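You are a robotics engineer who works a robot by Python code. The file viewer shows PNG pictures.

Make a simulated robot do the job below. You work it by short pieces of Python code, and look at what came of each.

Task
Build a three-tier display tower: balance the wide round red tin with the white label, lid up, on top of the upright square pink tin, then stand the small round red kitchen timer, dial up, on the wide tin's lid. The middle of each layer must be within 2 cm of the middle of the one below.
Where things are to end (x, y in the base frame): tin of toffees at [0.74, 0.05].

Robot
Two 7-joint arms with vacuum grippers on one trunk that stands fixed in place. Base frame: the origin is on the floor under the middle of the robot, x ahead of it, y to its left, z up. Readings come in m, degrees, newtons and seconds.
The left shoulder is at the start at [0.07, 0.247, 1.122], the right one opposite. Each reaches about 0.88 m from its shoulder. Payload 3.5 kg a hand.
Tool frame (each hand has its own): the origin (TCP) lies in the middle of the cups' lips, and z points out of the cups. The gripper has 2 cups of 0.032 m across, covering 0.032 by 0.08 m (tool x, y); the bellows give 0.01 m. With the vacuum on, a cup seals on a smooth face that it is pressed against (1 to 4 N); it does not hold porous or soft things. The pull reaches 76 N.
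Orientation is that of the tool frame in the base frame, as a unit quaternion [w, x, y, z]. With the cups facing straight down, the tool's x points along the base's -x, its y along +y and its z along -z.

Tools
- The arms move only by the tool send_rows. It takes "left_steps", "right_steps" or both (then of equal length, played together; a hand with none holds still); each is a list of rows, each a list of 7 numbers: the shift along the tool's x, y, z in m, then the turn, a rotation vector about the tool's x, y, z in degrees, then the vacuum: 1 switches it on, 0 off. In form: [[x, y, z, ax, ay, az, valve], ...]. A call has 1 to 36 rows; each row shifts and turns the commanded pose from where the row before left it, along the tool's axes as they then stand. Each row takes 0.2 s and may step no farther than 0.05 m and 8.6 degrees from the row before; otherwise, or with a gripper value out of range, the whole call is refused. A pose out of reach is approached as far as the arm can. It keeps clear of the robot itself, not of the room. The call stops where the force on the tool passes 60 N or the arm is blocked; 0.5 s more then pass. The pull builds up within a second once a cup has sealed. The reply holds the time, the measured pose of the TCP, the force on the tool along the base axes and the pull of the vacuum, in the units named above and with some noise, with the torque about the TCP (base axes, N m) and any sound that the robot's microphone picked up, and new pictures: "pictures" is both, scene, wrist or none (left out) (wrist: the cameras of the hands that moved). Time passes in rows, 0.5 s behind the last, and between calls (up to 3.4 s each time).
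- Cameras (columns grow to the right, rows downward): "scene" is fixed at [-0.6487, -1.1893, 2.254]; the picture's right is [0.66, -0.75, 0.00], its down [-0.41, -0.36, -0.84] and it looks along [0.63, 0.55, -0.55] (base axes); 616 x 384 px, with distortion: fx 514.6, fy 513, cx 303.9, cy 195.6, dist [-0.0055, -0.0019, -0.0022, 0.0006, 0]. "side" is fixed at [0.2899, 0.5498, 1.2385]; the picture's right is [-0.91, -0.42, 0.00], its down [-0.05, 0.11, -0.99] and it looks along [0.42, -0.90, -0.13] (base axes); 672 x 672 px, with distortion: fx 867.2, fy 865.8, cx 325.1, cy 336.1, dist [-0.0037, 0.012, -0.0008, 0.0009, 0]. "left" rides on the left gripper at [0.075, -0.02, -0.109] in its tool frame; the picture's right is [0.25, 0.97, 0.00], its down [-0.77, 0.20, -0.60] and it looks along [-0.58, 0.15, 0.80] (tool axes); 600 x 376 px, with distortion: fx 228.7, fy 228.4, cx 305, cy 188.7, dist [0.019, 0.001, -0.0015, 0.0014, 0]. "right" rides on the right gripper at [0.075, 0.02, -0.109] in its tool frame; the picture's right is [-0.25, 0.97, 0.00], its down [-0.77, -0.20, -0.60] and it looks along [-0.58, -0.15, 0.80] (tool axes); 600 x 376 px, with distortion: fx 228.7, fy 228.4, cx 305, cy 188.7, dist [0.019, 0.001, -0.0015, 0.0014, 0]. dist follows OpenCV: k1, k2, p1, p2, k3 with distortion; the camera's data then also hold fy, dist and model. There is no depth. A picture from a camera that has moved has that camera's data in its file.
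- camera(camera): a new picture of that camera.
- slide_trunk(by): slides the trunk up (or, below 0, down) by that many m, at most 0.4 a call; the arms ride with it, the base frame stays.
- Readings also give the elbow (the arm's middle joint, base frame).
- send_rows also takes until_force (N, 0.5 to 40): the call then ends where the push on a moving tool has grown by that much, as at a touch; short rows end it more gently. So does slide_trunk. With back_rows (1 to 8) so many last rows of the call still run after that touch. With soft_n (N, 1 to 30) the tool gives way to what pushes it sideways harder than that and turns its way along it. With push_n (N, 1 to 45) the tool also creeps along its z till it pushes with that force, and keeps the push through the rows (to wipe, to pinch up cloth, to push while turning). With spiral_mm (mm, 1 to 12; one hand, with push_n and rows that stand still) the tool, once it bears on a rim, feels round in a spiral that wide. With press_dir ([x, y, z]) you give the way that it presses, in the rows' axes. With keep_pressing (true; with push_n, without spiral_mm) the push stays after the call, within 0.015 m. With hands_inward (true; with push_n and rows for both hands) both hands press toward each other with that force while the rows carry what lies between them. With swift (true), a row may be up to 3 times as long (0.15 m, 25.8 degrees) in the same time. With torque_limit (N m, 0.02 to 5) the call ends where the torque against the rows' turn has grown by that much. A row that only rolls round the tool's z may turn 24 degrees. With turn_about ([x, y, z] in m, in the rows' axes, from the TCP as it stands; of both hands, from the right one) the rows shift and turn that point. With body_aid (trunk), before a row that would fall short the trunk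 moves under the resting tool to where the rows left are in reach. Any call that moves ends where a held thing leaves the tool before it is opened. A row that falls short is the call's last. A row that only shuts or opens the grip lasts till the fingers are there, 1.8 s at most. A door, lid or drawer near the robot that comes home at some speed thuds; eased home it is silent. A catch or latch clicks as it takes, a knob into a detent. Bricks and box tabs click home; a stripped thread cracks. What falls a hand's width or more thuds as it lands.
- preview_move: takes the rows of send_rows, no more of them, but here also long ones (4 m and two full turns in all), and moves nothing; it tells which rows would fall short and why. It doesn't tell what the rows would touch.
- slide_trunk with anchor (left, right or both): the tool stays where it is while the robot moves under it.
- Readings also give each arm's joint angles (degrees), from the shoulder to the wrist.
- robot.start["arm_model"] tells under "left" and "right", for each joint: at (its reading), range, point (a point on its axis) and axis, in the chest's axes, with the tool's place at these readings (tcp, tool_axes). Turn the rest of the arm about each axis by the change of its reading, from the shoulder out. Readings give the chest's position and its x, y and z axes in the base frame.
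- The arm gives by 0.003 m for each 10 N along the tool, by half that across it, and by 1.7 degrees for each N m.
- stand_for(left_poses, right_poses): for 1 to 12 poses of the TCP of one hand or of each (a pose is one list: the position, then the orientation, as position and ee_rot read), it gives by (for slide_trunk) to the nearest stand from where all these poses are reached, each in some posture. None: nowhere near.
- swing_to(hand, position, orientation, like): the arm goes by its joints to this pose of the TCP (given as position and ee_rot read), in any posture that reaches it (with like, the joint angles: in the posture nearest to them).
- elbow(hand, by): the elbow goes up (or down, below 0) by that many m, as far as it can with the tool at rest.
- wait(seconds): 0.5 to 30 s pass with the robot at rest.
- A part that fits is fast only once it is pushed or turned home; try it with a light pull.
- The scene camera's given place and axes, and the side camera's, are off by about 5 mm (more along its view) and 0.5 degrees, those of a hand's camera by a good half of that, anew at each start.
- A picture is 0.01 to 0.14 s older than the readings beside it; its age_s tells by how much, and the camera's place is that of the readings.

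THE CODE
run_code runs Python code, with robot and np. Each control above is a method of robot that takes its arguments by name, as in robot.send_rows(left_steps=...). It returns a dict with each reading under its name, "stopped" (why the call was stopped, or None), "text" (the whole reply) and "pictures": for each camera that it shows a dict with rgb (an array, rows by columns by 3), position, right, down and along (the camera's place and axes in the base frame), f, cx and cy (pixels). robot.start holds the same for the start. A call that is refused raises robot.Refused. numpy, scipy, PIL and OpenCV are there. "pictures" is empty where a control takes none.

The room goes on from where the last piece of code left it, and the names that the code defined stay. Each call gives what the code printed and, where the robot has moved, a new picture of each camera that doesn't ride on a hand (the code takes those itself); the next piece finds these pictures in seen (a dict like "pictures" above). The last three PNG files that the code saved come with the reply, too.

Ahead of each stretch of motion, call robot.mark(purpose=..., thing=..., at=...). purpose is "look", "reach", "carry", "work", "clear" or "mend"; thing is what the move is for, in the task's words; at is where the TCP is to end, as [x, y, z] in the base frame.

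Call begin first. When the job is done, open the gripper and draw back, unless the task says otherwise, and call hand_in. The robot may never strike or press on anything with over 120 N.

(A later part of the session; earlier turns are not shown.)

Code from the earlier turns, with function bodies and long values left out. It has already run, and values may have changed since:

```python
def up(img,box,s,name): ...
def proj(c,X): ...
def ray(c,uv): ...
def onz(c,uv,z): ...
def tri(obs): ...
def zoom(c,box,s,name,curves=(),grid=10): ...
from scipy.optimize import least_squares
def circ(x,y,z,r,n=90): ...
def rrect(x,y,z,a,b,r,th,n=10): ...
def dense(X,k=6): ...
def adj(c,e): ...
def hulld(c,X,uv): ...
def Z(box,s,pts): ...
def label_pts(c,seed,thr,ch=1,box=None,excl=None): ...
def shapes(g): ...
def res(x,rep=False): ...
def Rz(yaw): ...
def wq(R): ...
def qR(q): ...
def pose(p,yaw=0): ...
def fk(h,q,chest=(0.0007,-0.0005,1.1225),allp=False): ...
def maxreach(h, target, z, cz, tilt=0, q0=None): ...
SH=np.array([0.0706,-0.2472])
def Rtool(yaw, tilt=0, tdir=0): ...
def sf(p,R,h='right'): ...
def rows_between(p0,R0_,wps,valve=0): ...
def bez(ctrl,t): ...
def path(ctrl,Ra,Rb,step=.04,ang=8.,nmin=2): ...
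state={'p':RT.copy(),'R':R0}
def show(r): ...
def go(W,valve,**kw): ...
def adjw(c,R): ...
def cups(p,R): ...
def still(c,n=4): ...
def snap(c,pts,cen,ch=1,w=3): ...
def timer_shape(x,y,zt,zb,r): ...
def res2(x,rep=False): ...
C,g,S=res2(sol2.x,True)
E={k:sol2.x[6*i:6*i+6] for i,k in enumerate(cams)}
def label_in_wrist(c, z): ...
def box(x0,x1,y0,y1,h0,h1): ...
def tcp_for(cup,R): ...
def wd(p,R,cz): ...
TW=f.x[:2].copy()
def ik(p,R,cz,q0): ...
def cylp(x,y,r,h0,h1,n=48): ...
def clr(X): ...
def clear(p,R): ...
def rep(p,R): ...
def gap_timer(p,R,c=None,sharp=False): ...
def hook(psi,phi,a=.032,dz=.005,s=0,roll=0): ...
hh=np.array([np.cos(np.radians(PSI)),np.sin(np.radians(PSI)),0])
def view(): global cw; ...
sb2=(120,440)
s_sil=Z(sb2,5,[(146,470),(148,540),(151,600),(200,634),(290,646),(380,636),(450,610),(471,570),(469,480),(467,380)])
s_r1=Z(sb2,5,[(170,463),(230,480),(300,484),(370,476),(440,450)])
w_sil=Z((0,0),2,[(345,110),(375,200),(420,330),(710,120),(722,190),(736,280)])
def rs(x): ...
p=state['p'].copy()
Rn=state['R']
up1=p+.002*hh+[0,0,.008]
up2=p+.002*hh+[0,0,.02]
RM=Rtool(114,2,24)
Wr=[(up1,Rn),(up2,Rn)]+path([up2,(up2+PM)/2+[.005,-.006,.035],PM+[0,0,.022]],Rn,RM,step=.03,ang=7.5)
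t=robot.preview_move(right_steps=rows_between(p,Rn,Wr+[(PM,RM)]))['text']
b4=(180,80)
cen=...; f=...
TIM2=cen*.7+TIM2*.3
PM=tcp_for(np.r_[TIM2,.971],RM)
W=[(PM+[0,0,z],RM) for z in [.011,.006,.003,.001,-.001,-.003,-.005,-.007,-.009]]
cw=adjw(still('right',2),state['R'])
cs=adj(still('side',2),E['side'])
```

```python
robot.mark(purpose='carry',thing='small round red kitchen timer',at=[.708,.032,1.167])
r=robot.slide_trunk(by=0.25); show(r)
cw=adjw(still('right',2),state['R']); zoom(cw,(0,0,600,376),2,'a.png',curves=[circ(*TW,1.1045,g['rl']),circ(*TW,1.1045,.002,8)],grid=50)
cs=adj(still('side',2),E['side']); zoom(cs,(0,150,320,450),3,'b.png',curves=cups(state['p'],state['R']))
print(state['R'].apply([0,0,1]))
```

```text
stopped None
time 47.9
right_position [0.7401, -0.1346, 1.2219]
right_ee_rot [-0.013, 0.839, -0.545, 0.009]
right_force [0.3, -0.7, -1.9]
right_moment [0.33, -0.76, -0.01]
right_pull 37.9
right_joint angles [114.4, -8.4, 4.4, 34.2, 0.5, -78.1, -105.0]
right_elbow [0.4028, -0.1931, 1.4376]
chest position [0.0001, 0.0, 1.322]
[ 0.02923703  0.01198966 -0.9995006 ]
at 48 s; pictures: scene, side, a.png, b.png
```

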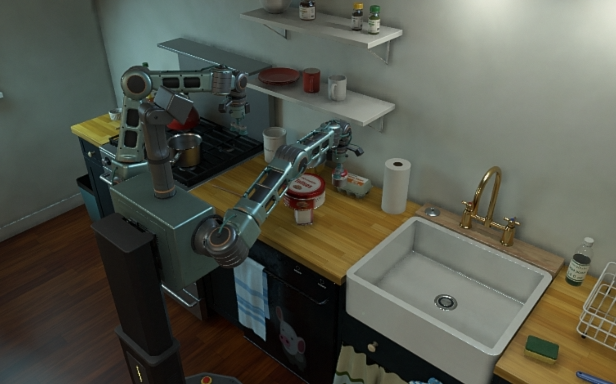

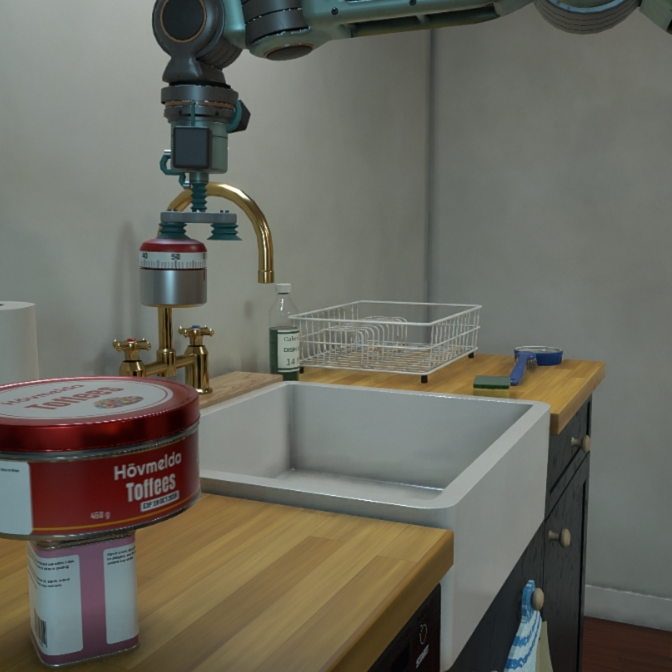

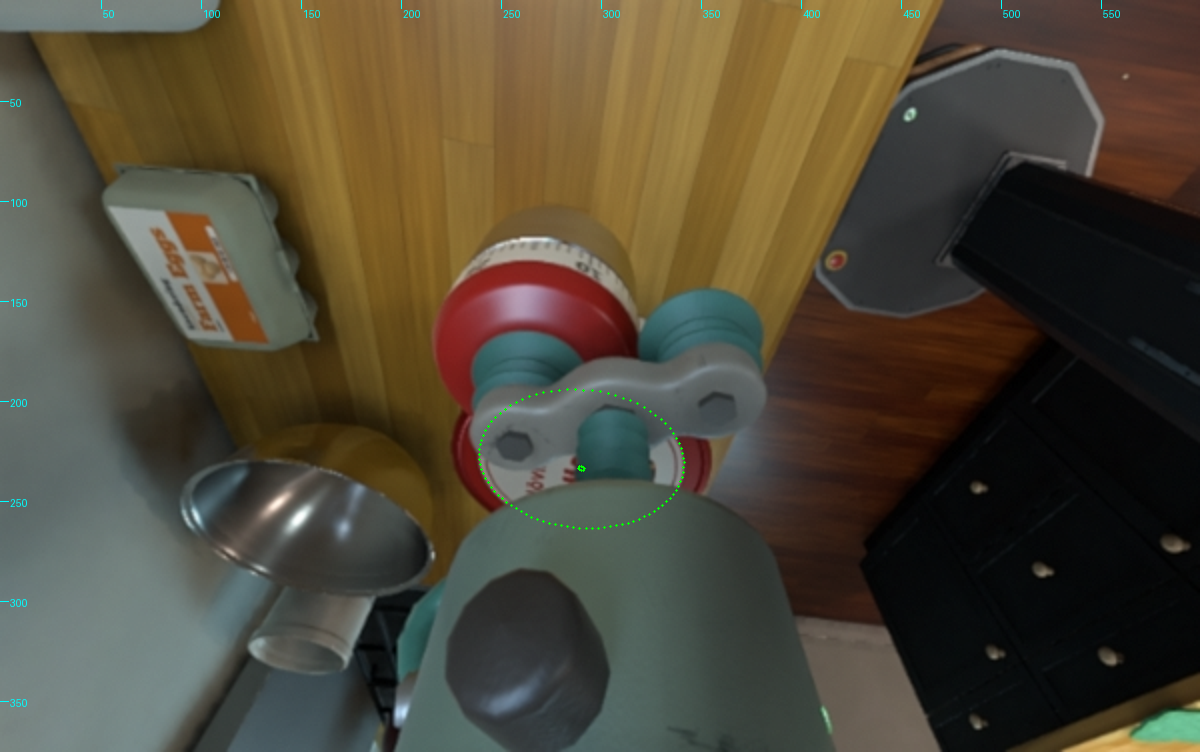

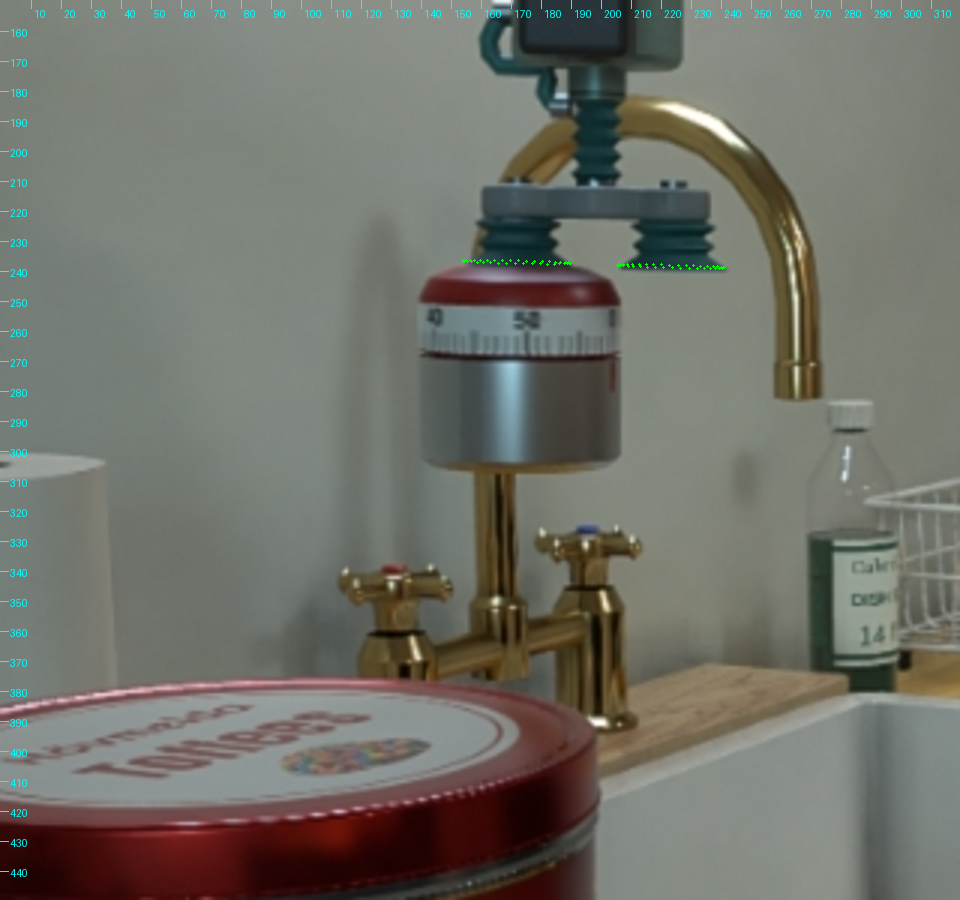

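```python
ut=(TW-SH)/np.linalg.norm(TW-SH); print(np.linalg.norm(TW-SH))
RP=Rtool(113.6,2.7,23.6); PP=np.r_[SH+ut*.6965,1.166]
print(wd(PP,RP,1.322),wd(PP+[0,0,.016],RP,1.322),PP+RP.apply([0,-.024,.03]),TW)
p=state['p'].copy(); Rn=state['R']
W=path([p,np.r_[(p[:2]+PP[:2])/2,1.21],PP+[0,0,.016]],Rn,RP,step=.025)
t=robot.preview_move(right_steps=rows_between(p,Rn,W+[(PP+[0,0,.005],RP),(PP-[0,0,.005],RP)],1))['text']; print(len(W),t)
if t.startswith('every'):
    r=go(W,1)
    cw=adjw(still('right',2),state['R']); zoom(cw,(0,0,600,376),2,'a.png',curves=[circ(*TW,1.1045,g['rl']),circ(*TW,1.1045,.031,40)],grid=50)
    cs=adj(still('side',2),E['side']); zoom(cs,(0,200,260,450),4,'b.png',curves=[circ(*TW,1.1045,.031,40)])
```

```text
0.7260431952022658
0.6883795466510743 0.6893501655090156 [0.7318283  0.04245033 1.13716386] [0.73562534 0.04414175]
10 every row is in reach
stopped None
time 50.5
right_position [0.711, 0.0329, 1.1831]
right_ee_rot [-0.019, 0.837, -0.546, 0.016]
right_force [0.0, 0.2, -1.6]
right_moment [0.36, -0.75, -0.01]
right_pull 37.3
right_joint angles [104.7, -23.3, 6.1, 19.2, 3.4, -81.5, -93.0]
right_elbow [0.3922, -0.1042, 1.3745]
chest position [-0.0003, 0.0001, 1.3221]
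  * right joints allow a turn about the tool's z of [0.0, -100.0]
at 51 s; pictures: scene, side, a.png, b.png
```

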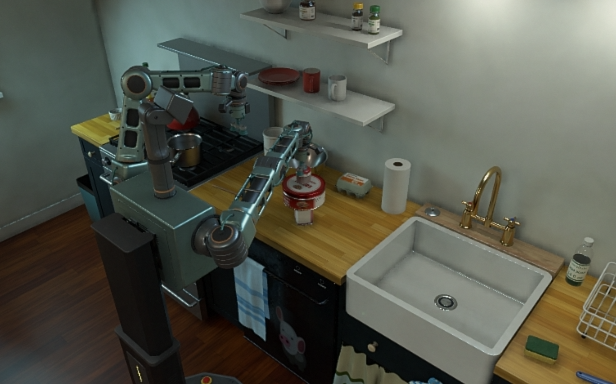

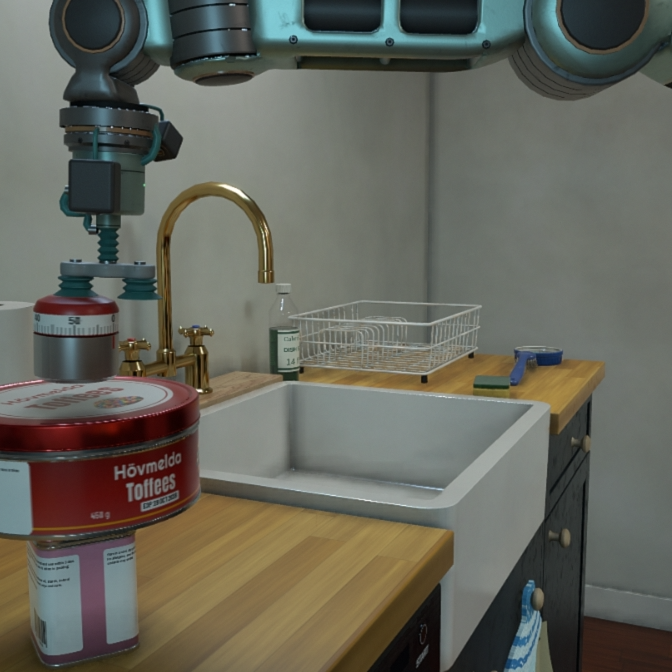

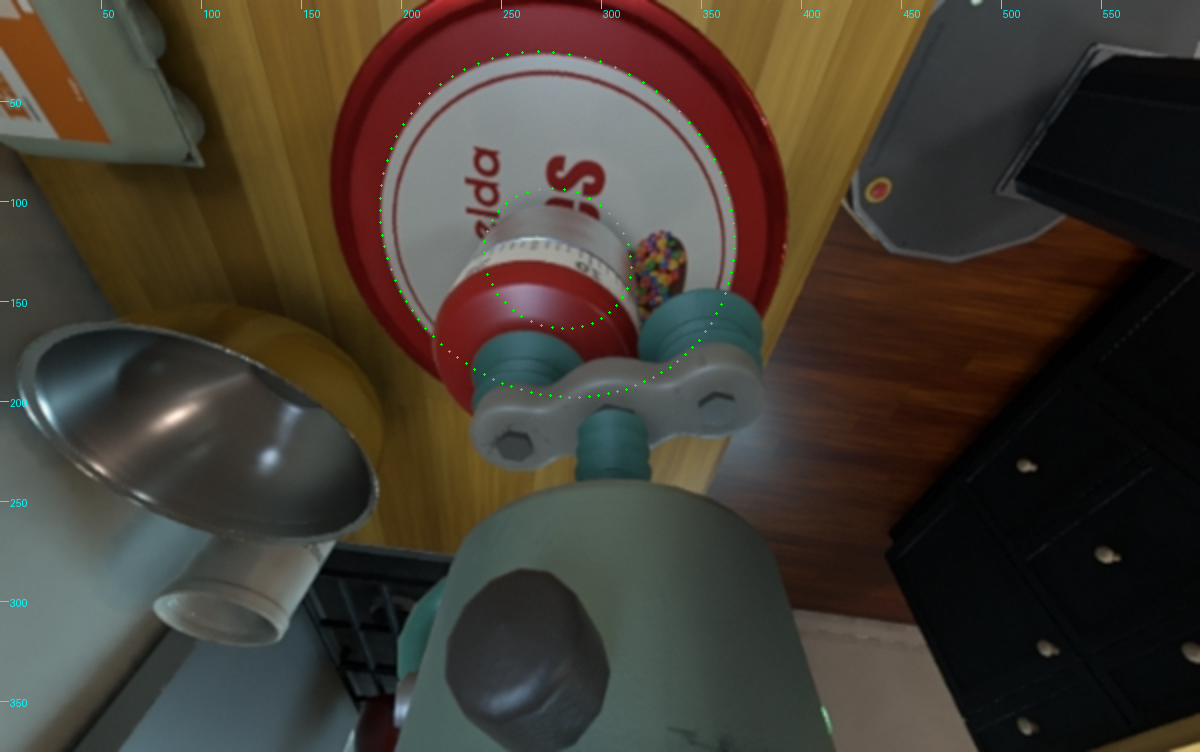

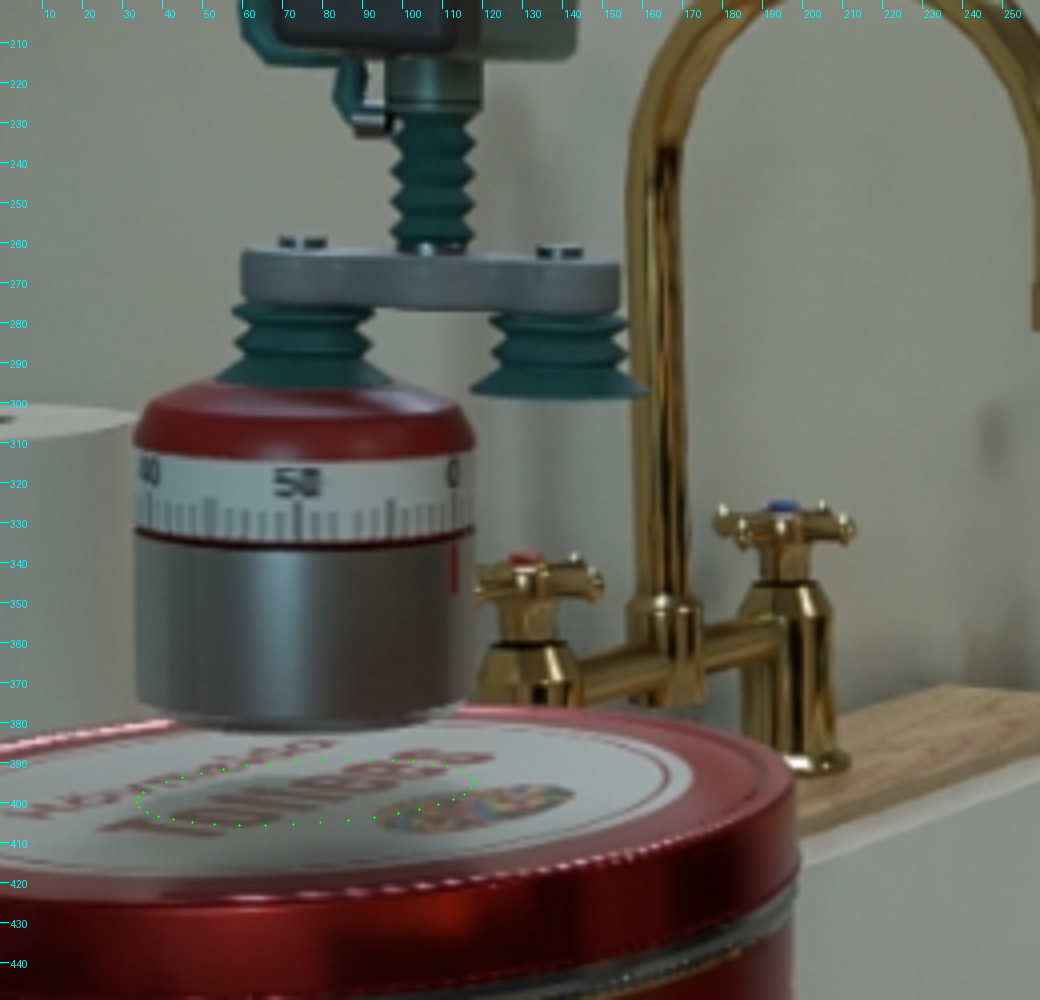

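```python
p=state['p'].copy(); Rn=state['R']
RP=Rtool(113.8,2.0,23.6); xy=p[:2]-ut*.003
W=[(np.r_[xy,z],RP) for z in [1.178,1.174,1.171,1.1695,1.168,1.1665,1.165,1.1635,1.162,1.1605]]
r=go(W,1,until_force=2.5)
cs=adj(still('side',2),E['side']); zoom(cs,(0,200,260,450),4,'b.png',curves=[circ(*TW,1.1045,.031,40)])
```

```text
stopped stopped in row 7 (right hand): the force on the tool changed by as much as was asked; the commanded pose now lies on the row's line, as far along as the tool got
time 52.5
right_position [0.7123, 0.0344, 1.1689]
right_ee_rot [-0.016, 0.837, -0.547, 0.01]
right_force [-0.1, -0.2, -2.4]
right_moment [0.36, -0.81, 0.01]
right_pull 38.0
right_joint angles [99.3, -23.5, 4.0, 11.3, 2.0, -84.9, -91.8]
right_elbow [0.3975, -0.1019, 1.3449]
chest position [0.0002, 0.0003, 1.3221]
  * right joints allow a turn about the tool's z of [270.0, -100.0]
  * stopped in row 7 (right hand) the force on the tool changed by as much as was asked; the commanded pose now lies on the row's line, as far along as the tool got
at 52 s; pictures: scene, side, b.png
```

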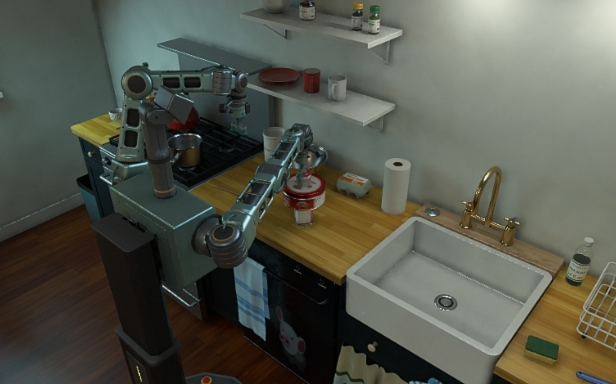

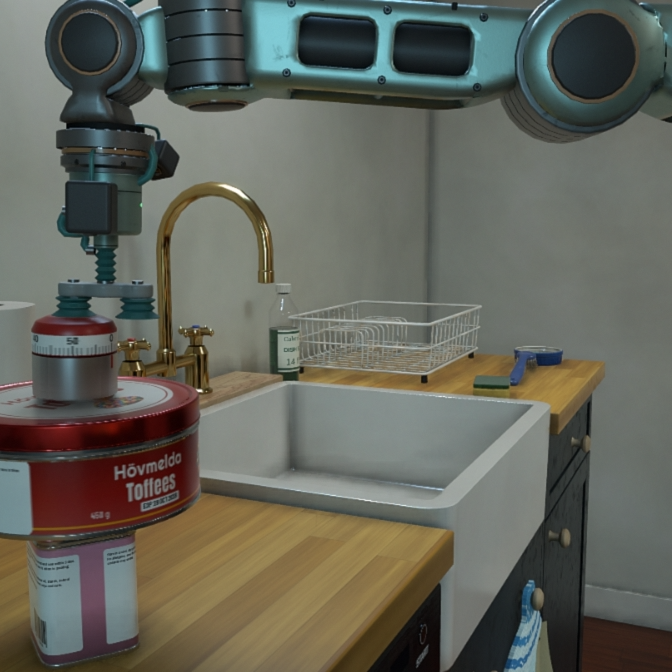

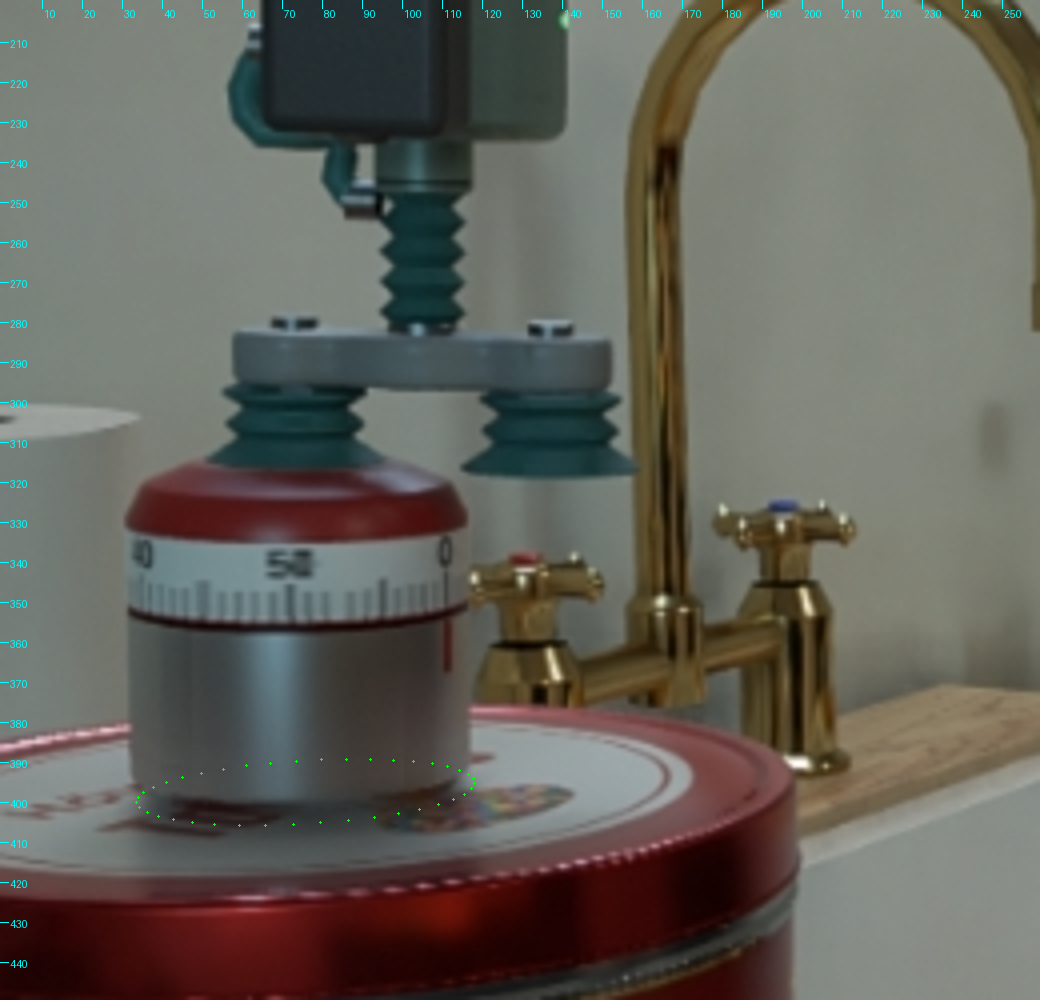

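```python
p=state['p'].copy(); Rn=state['R']; u3=np.r_[ut,0]
p1=p-.0015*u3-[0,0,.0016]
END=np.array([.58,-.15,1.27])
robot.mark(purpose='clear',thing='small round red kitchen timer',at=[float(v) for v in END])
W=[(p1,Rn,1),(p1,Rn,1)]+[(p1,Rn,0)]*4+[(p1-.0005*u3+[0,0,.004],Rn,0),(p1-.002*u3+[0,0,.012],Rn,0),(p1-.006*u3+[0,0,.024],Rn,0)]
t=robot.preview_move(right_steps=rows_between(p,Rn,W))['text']; print(t)
r=go(W,0)
cs=adj(still('side',2),E['side']); zoom(cs,(0,200,260,450),4,'b.png',curves=[circ(*TW,1.1045,.031,40)])
cw=adjw(still('right',2),state['R']); zoom(cw,(0,0,600,376),2,'a.png',curves=[circ(*TW,1.1045,g['rl']),circ(*TW,1.1045+.0497,.031,40)],grid=50)
```

```text
every row is in reach
stopped None
time 55.0
right_position [0.7003, 0.0284, 1.19]
right_ee_rot [-0.015, 0.837, -0.547, 0.009]
right_force [-0.2, -0.4, -0.3]
right_moment [-0.01, 0.0, 0.01]
right_pull 0.0
right_joint angles [110.8, -22.5, 9.3, 29.4, 4.4, -77.6, -93.8]
right_elbow [0.3884, -0.1065, 1.409]
chest position [0.0004, 0.0004, 1.3229]
  * right joints allow a turn about the tool's z of [0.0, -110.0]
at 55 s; pictures: scene, side, b.png, a.png
```

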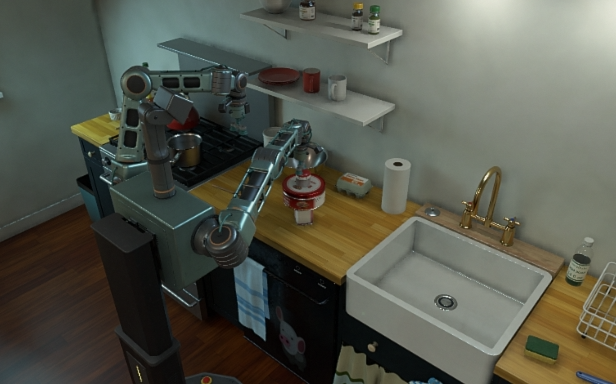

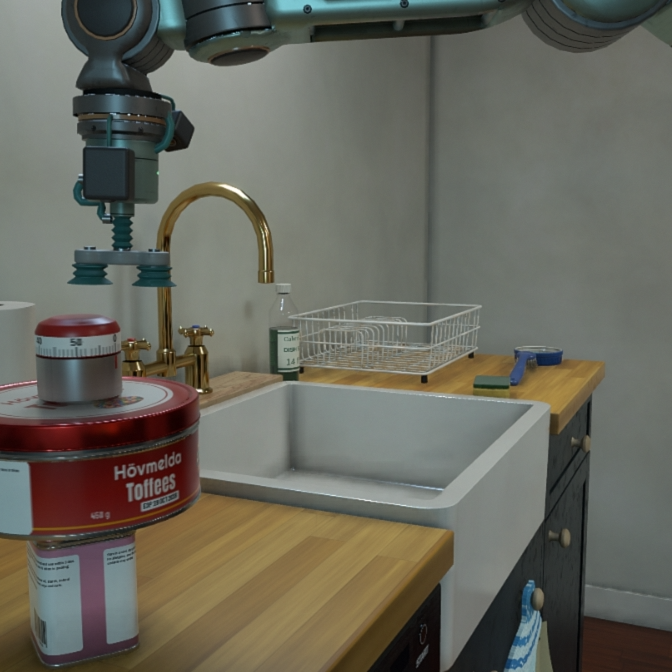

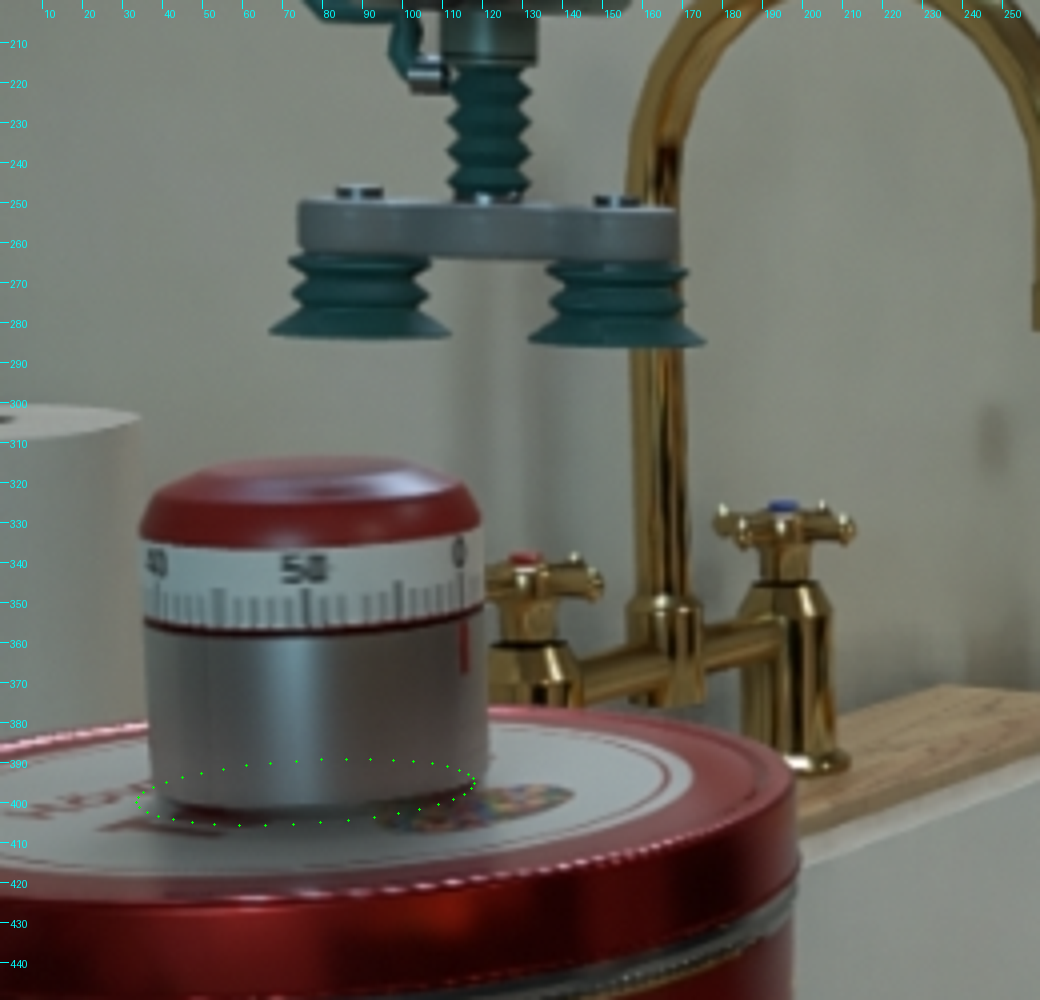

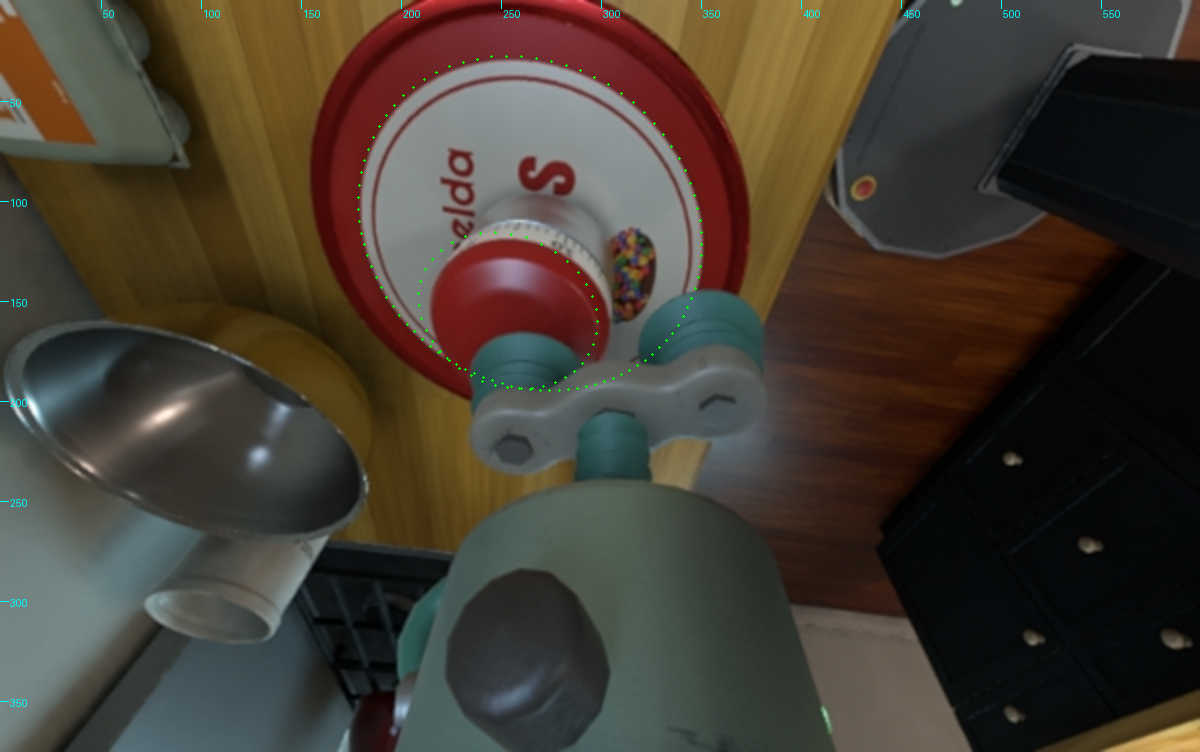

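```python
X=onz(cw,Z((0,0),2,[(431,305),(450,262),(510,238),(570,255),(603,295),(610,330)]),1.1045+.0497)
f=least_squares(lambda c:np.linalg.norm(X[:,:2]-c[:2],axis=1)-c[2],[.73,.04,.03]); print('timer',f.x,'toffee',TW,'pink',g['px'],g['py'])
p=state['p'].copy(); Rn=state['R']
W=path([p,p+[-.015,-.07,.05],END],Rn,Rn,step=.04)
t=robot.preview_move(right_steps=rows_between(p,Rn,W))['text']; print(t)
if t.startswith('every'): r=go(W,0)
cur=[circ(*TW,1.1045,g['rl']),S['pinkB'],circ(*f.x[:2],1.1542,.031,40)]
cs=adj(still('side',2),E['side']); zoom(cs,(0,280,260,672),3,'b.png',curves=cur)
zoom(still('scene',3),(250,130,420,290),6,'a.png')
```

```text
timer [0.73104022 0.04512766 0.03122096] toffee [0.73562534 0.04414175] pink 0.7365497527673606 0.046352380794160715
every row is in reach
stopped None
time 57.2
right_position [0.5798, -0.1489, 1.2687]
right_ee_rot [-0.015, 0.837, -0.547, 0.009]
right_force [0.5, -0.5, 0.3]
right_moment [-0.03, 0.03, 0.01]
right_pull 0.0
right_joint angles [148.6, -3.6, 12.3, 90.5, 5.0, -55.9, -105.6]
right_elbow [0.2814, -0.2154, 1.6119]
chest position [0.0002, 0.0006, 1.3225]
  * right joints allow a turn about the tool's z of [310.0, -80.0]
at 57 s; pictures: scene, side, b.png, a.png
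```

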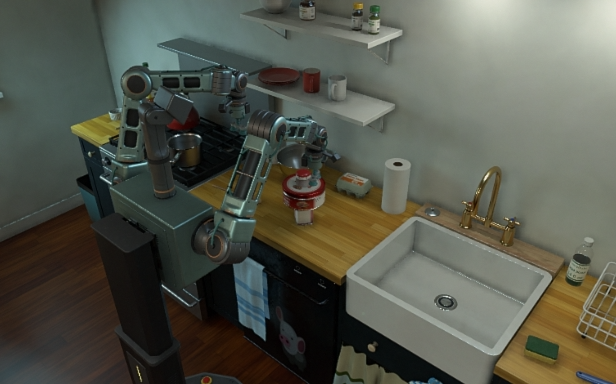

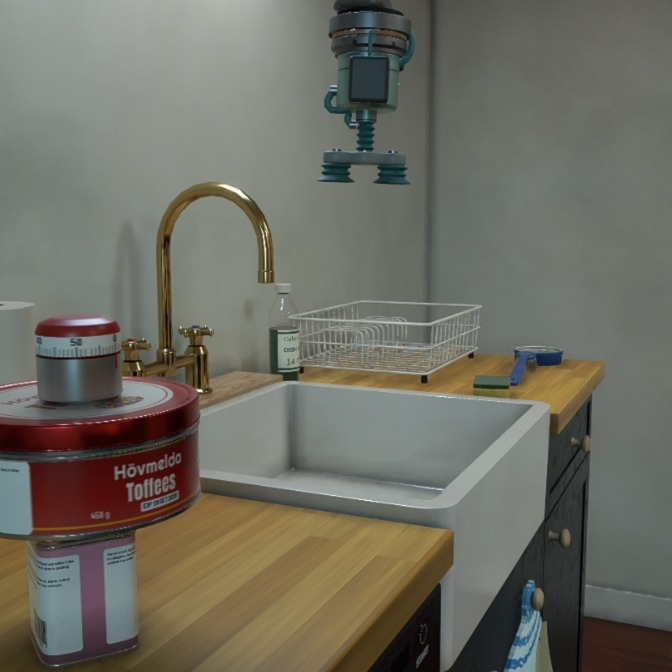

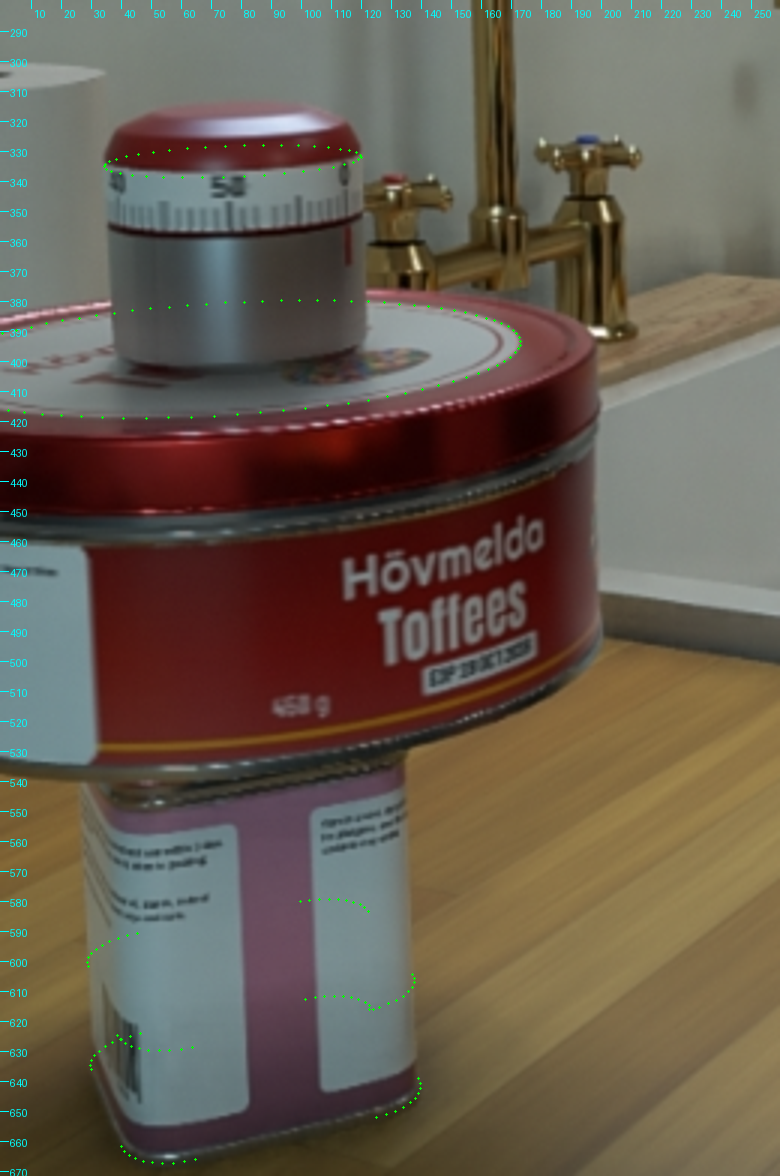

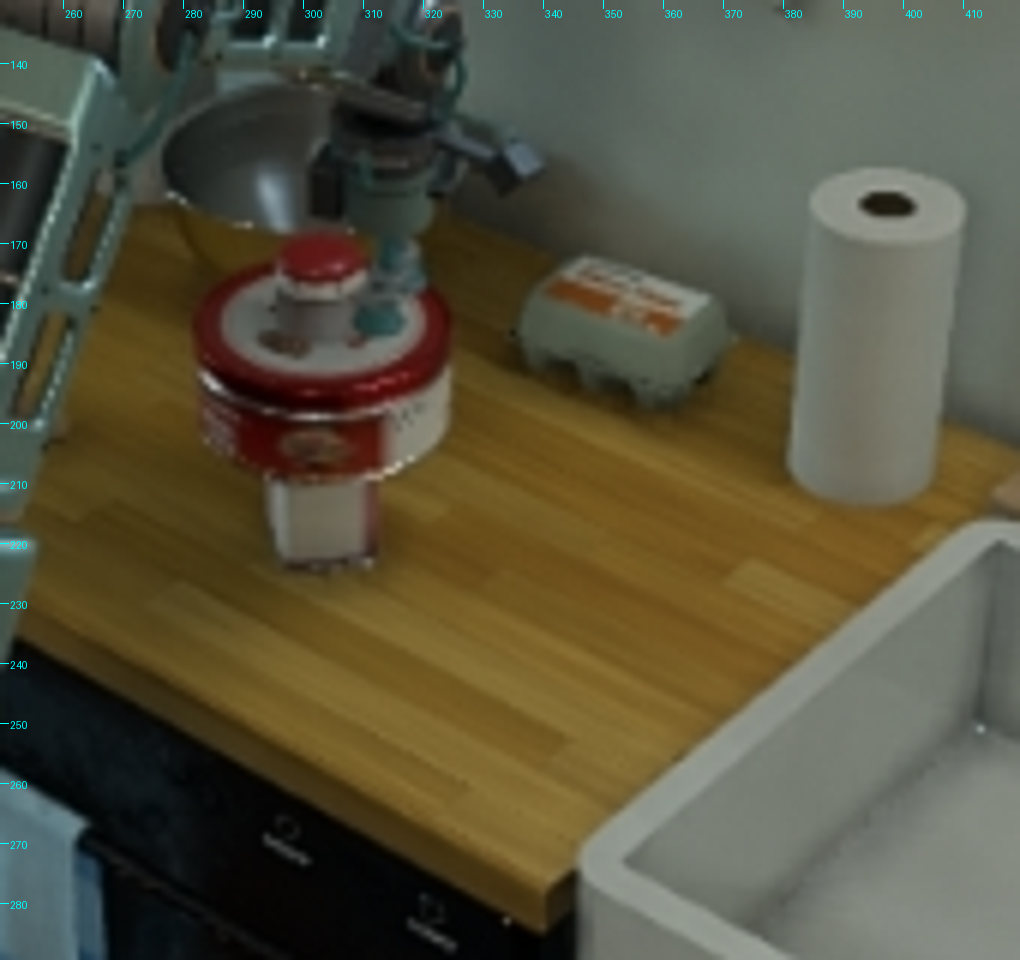

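Request:
hand_in()

```text
Handed in.
```

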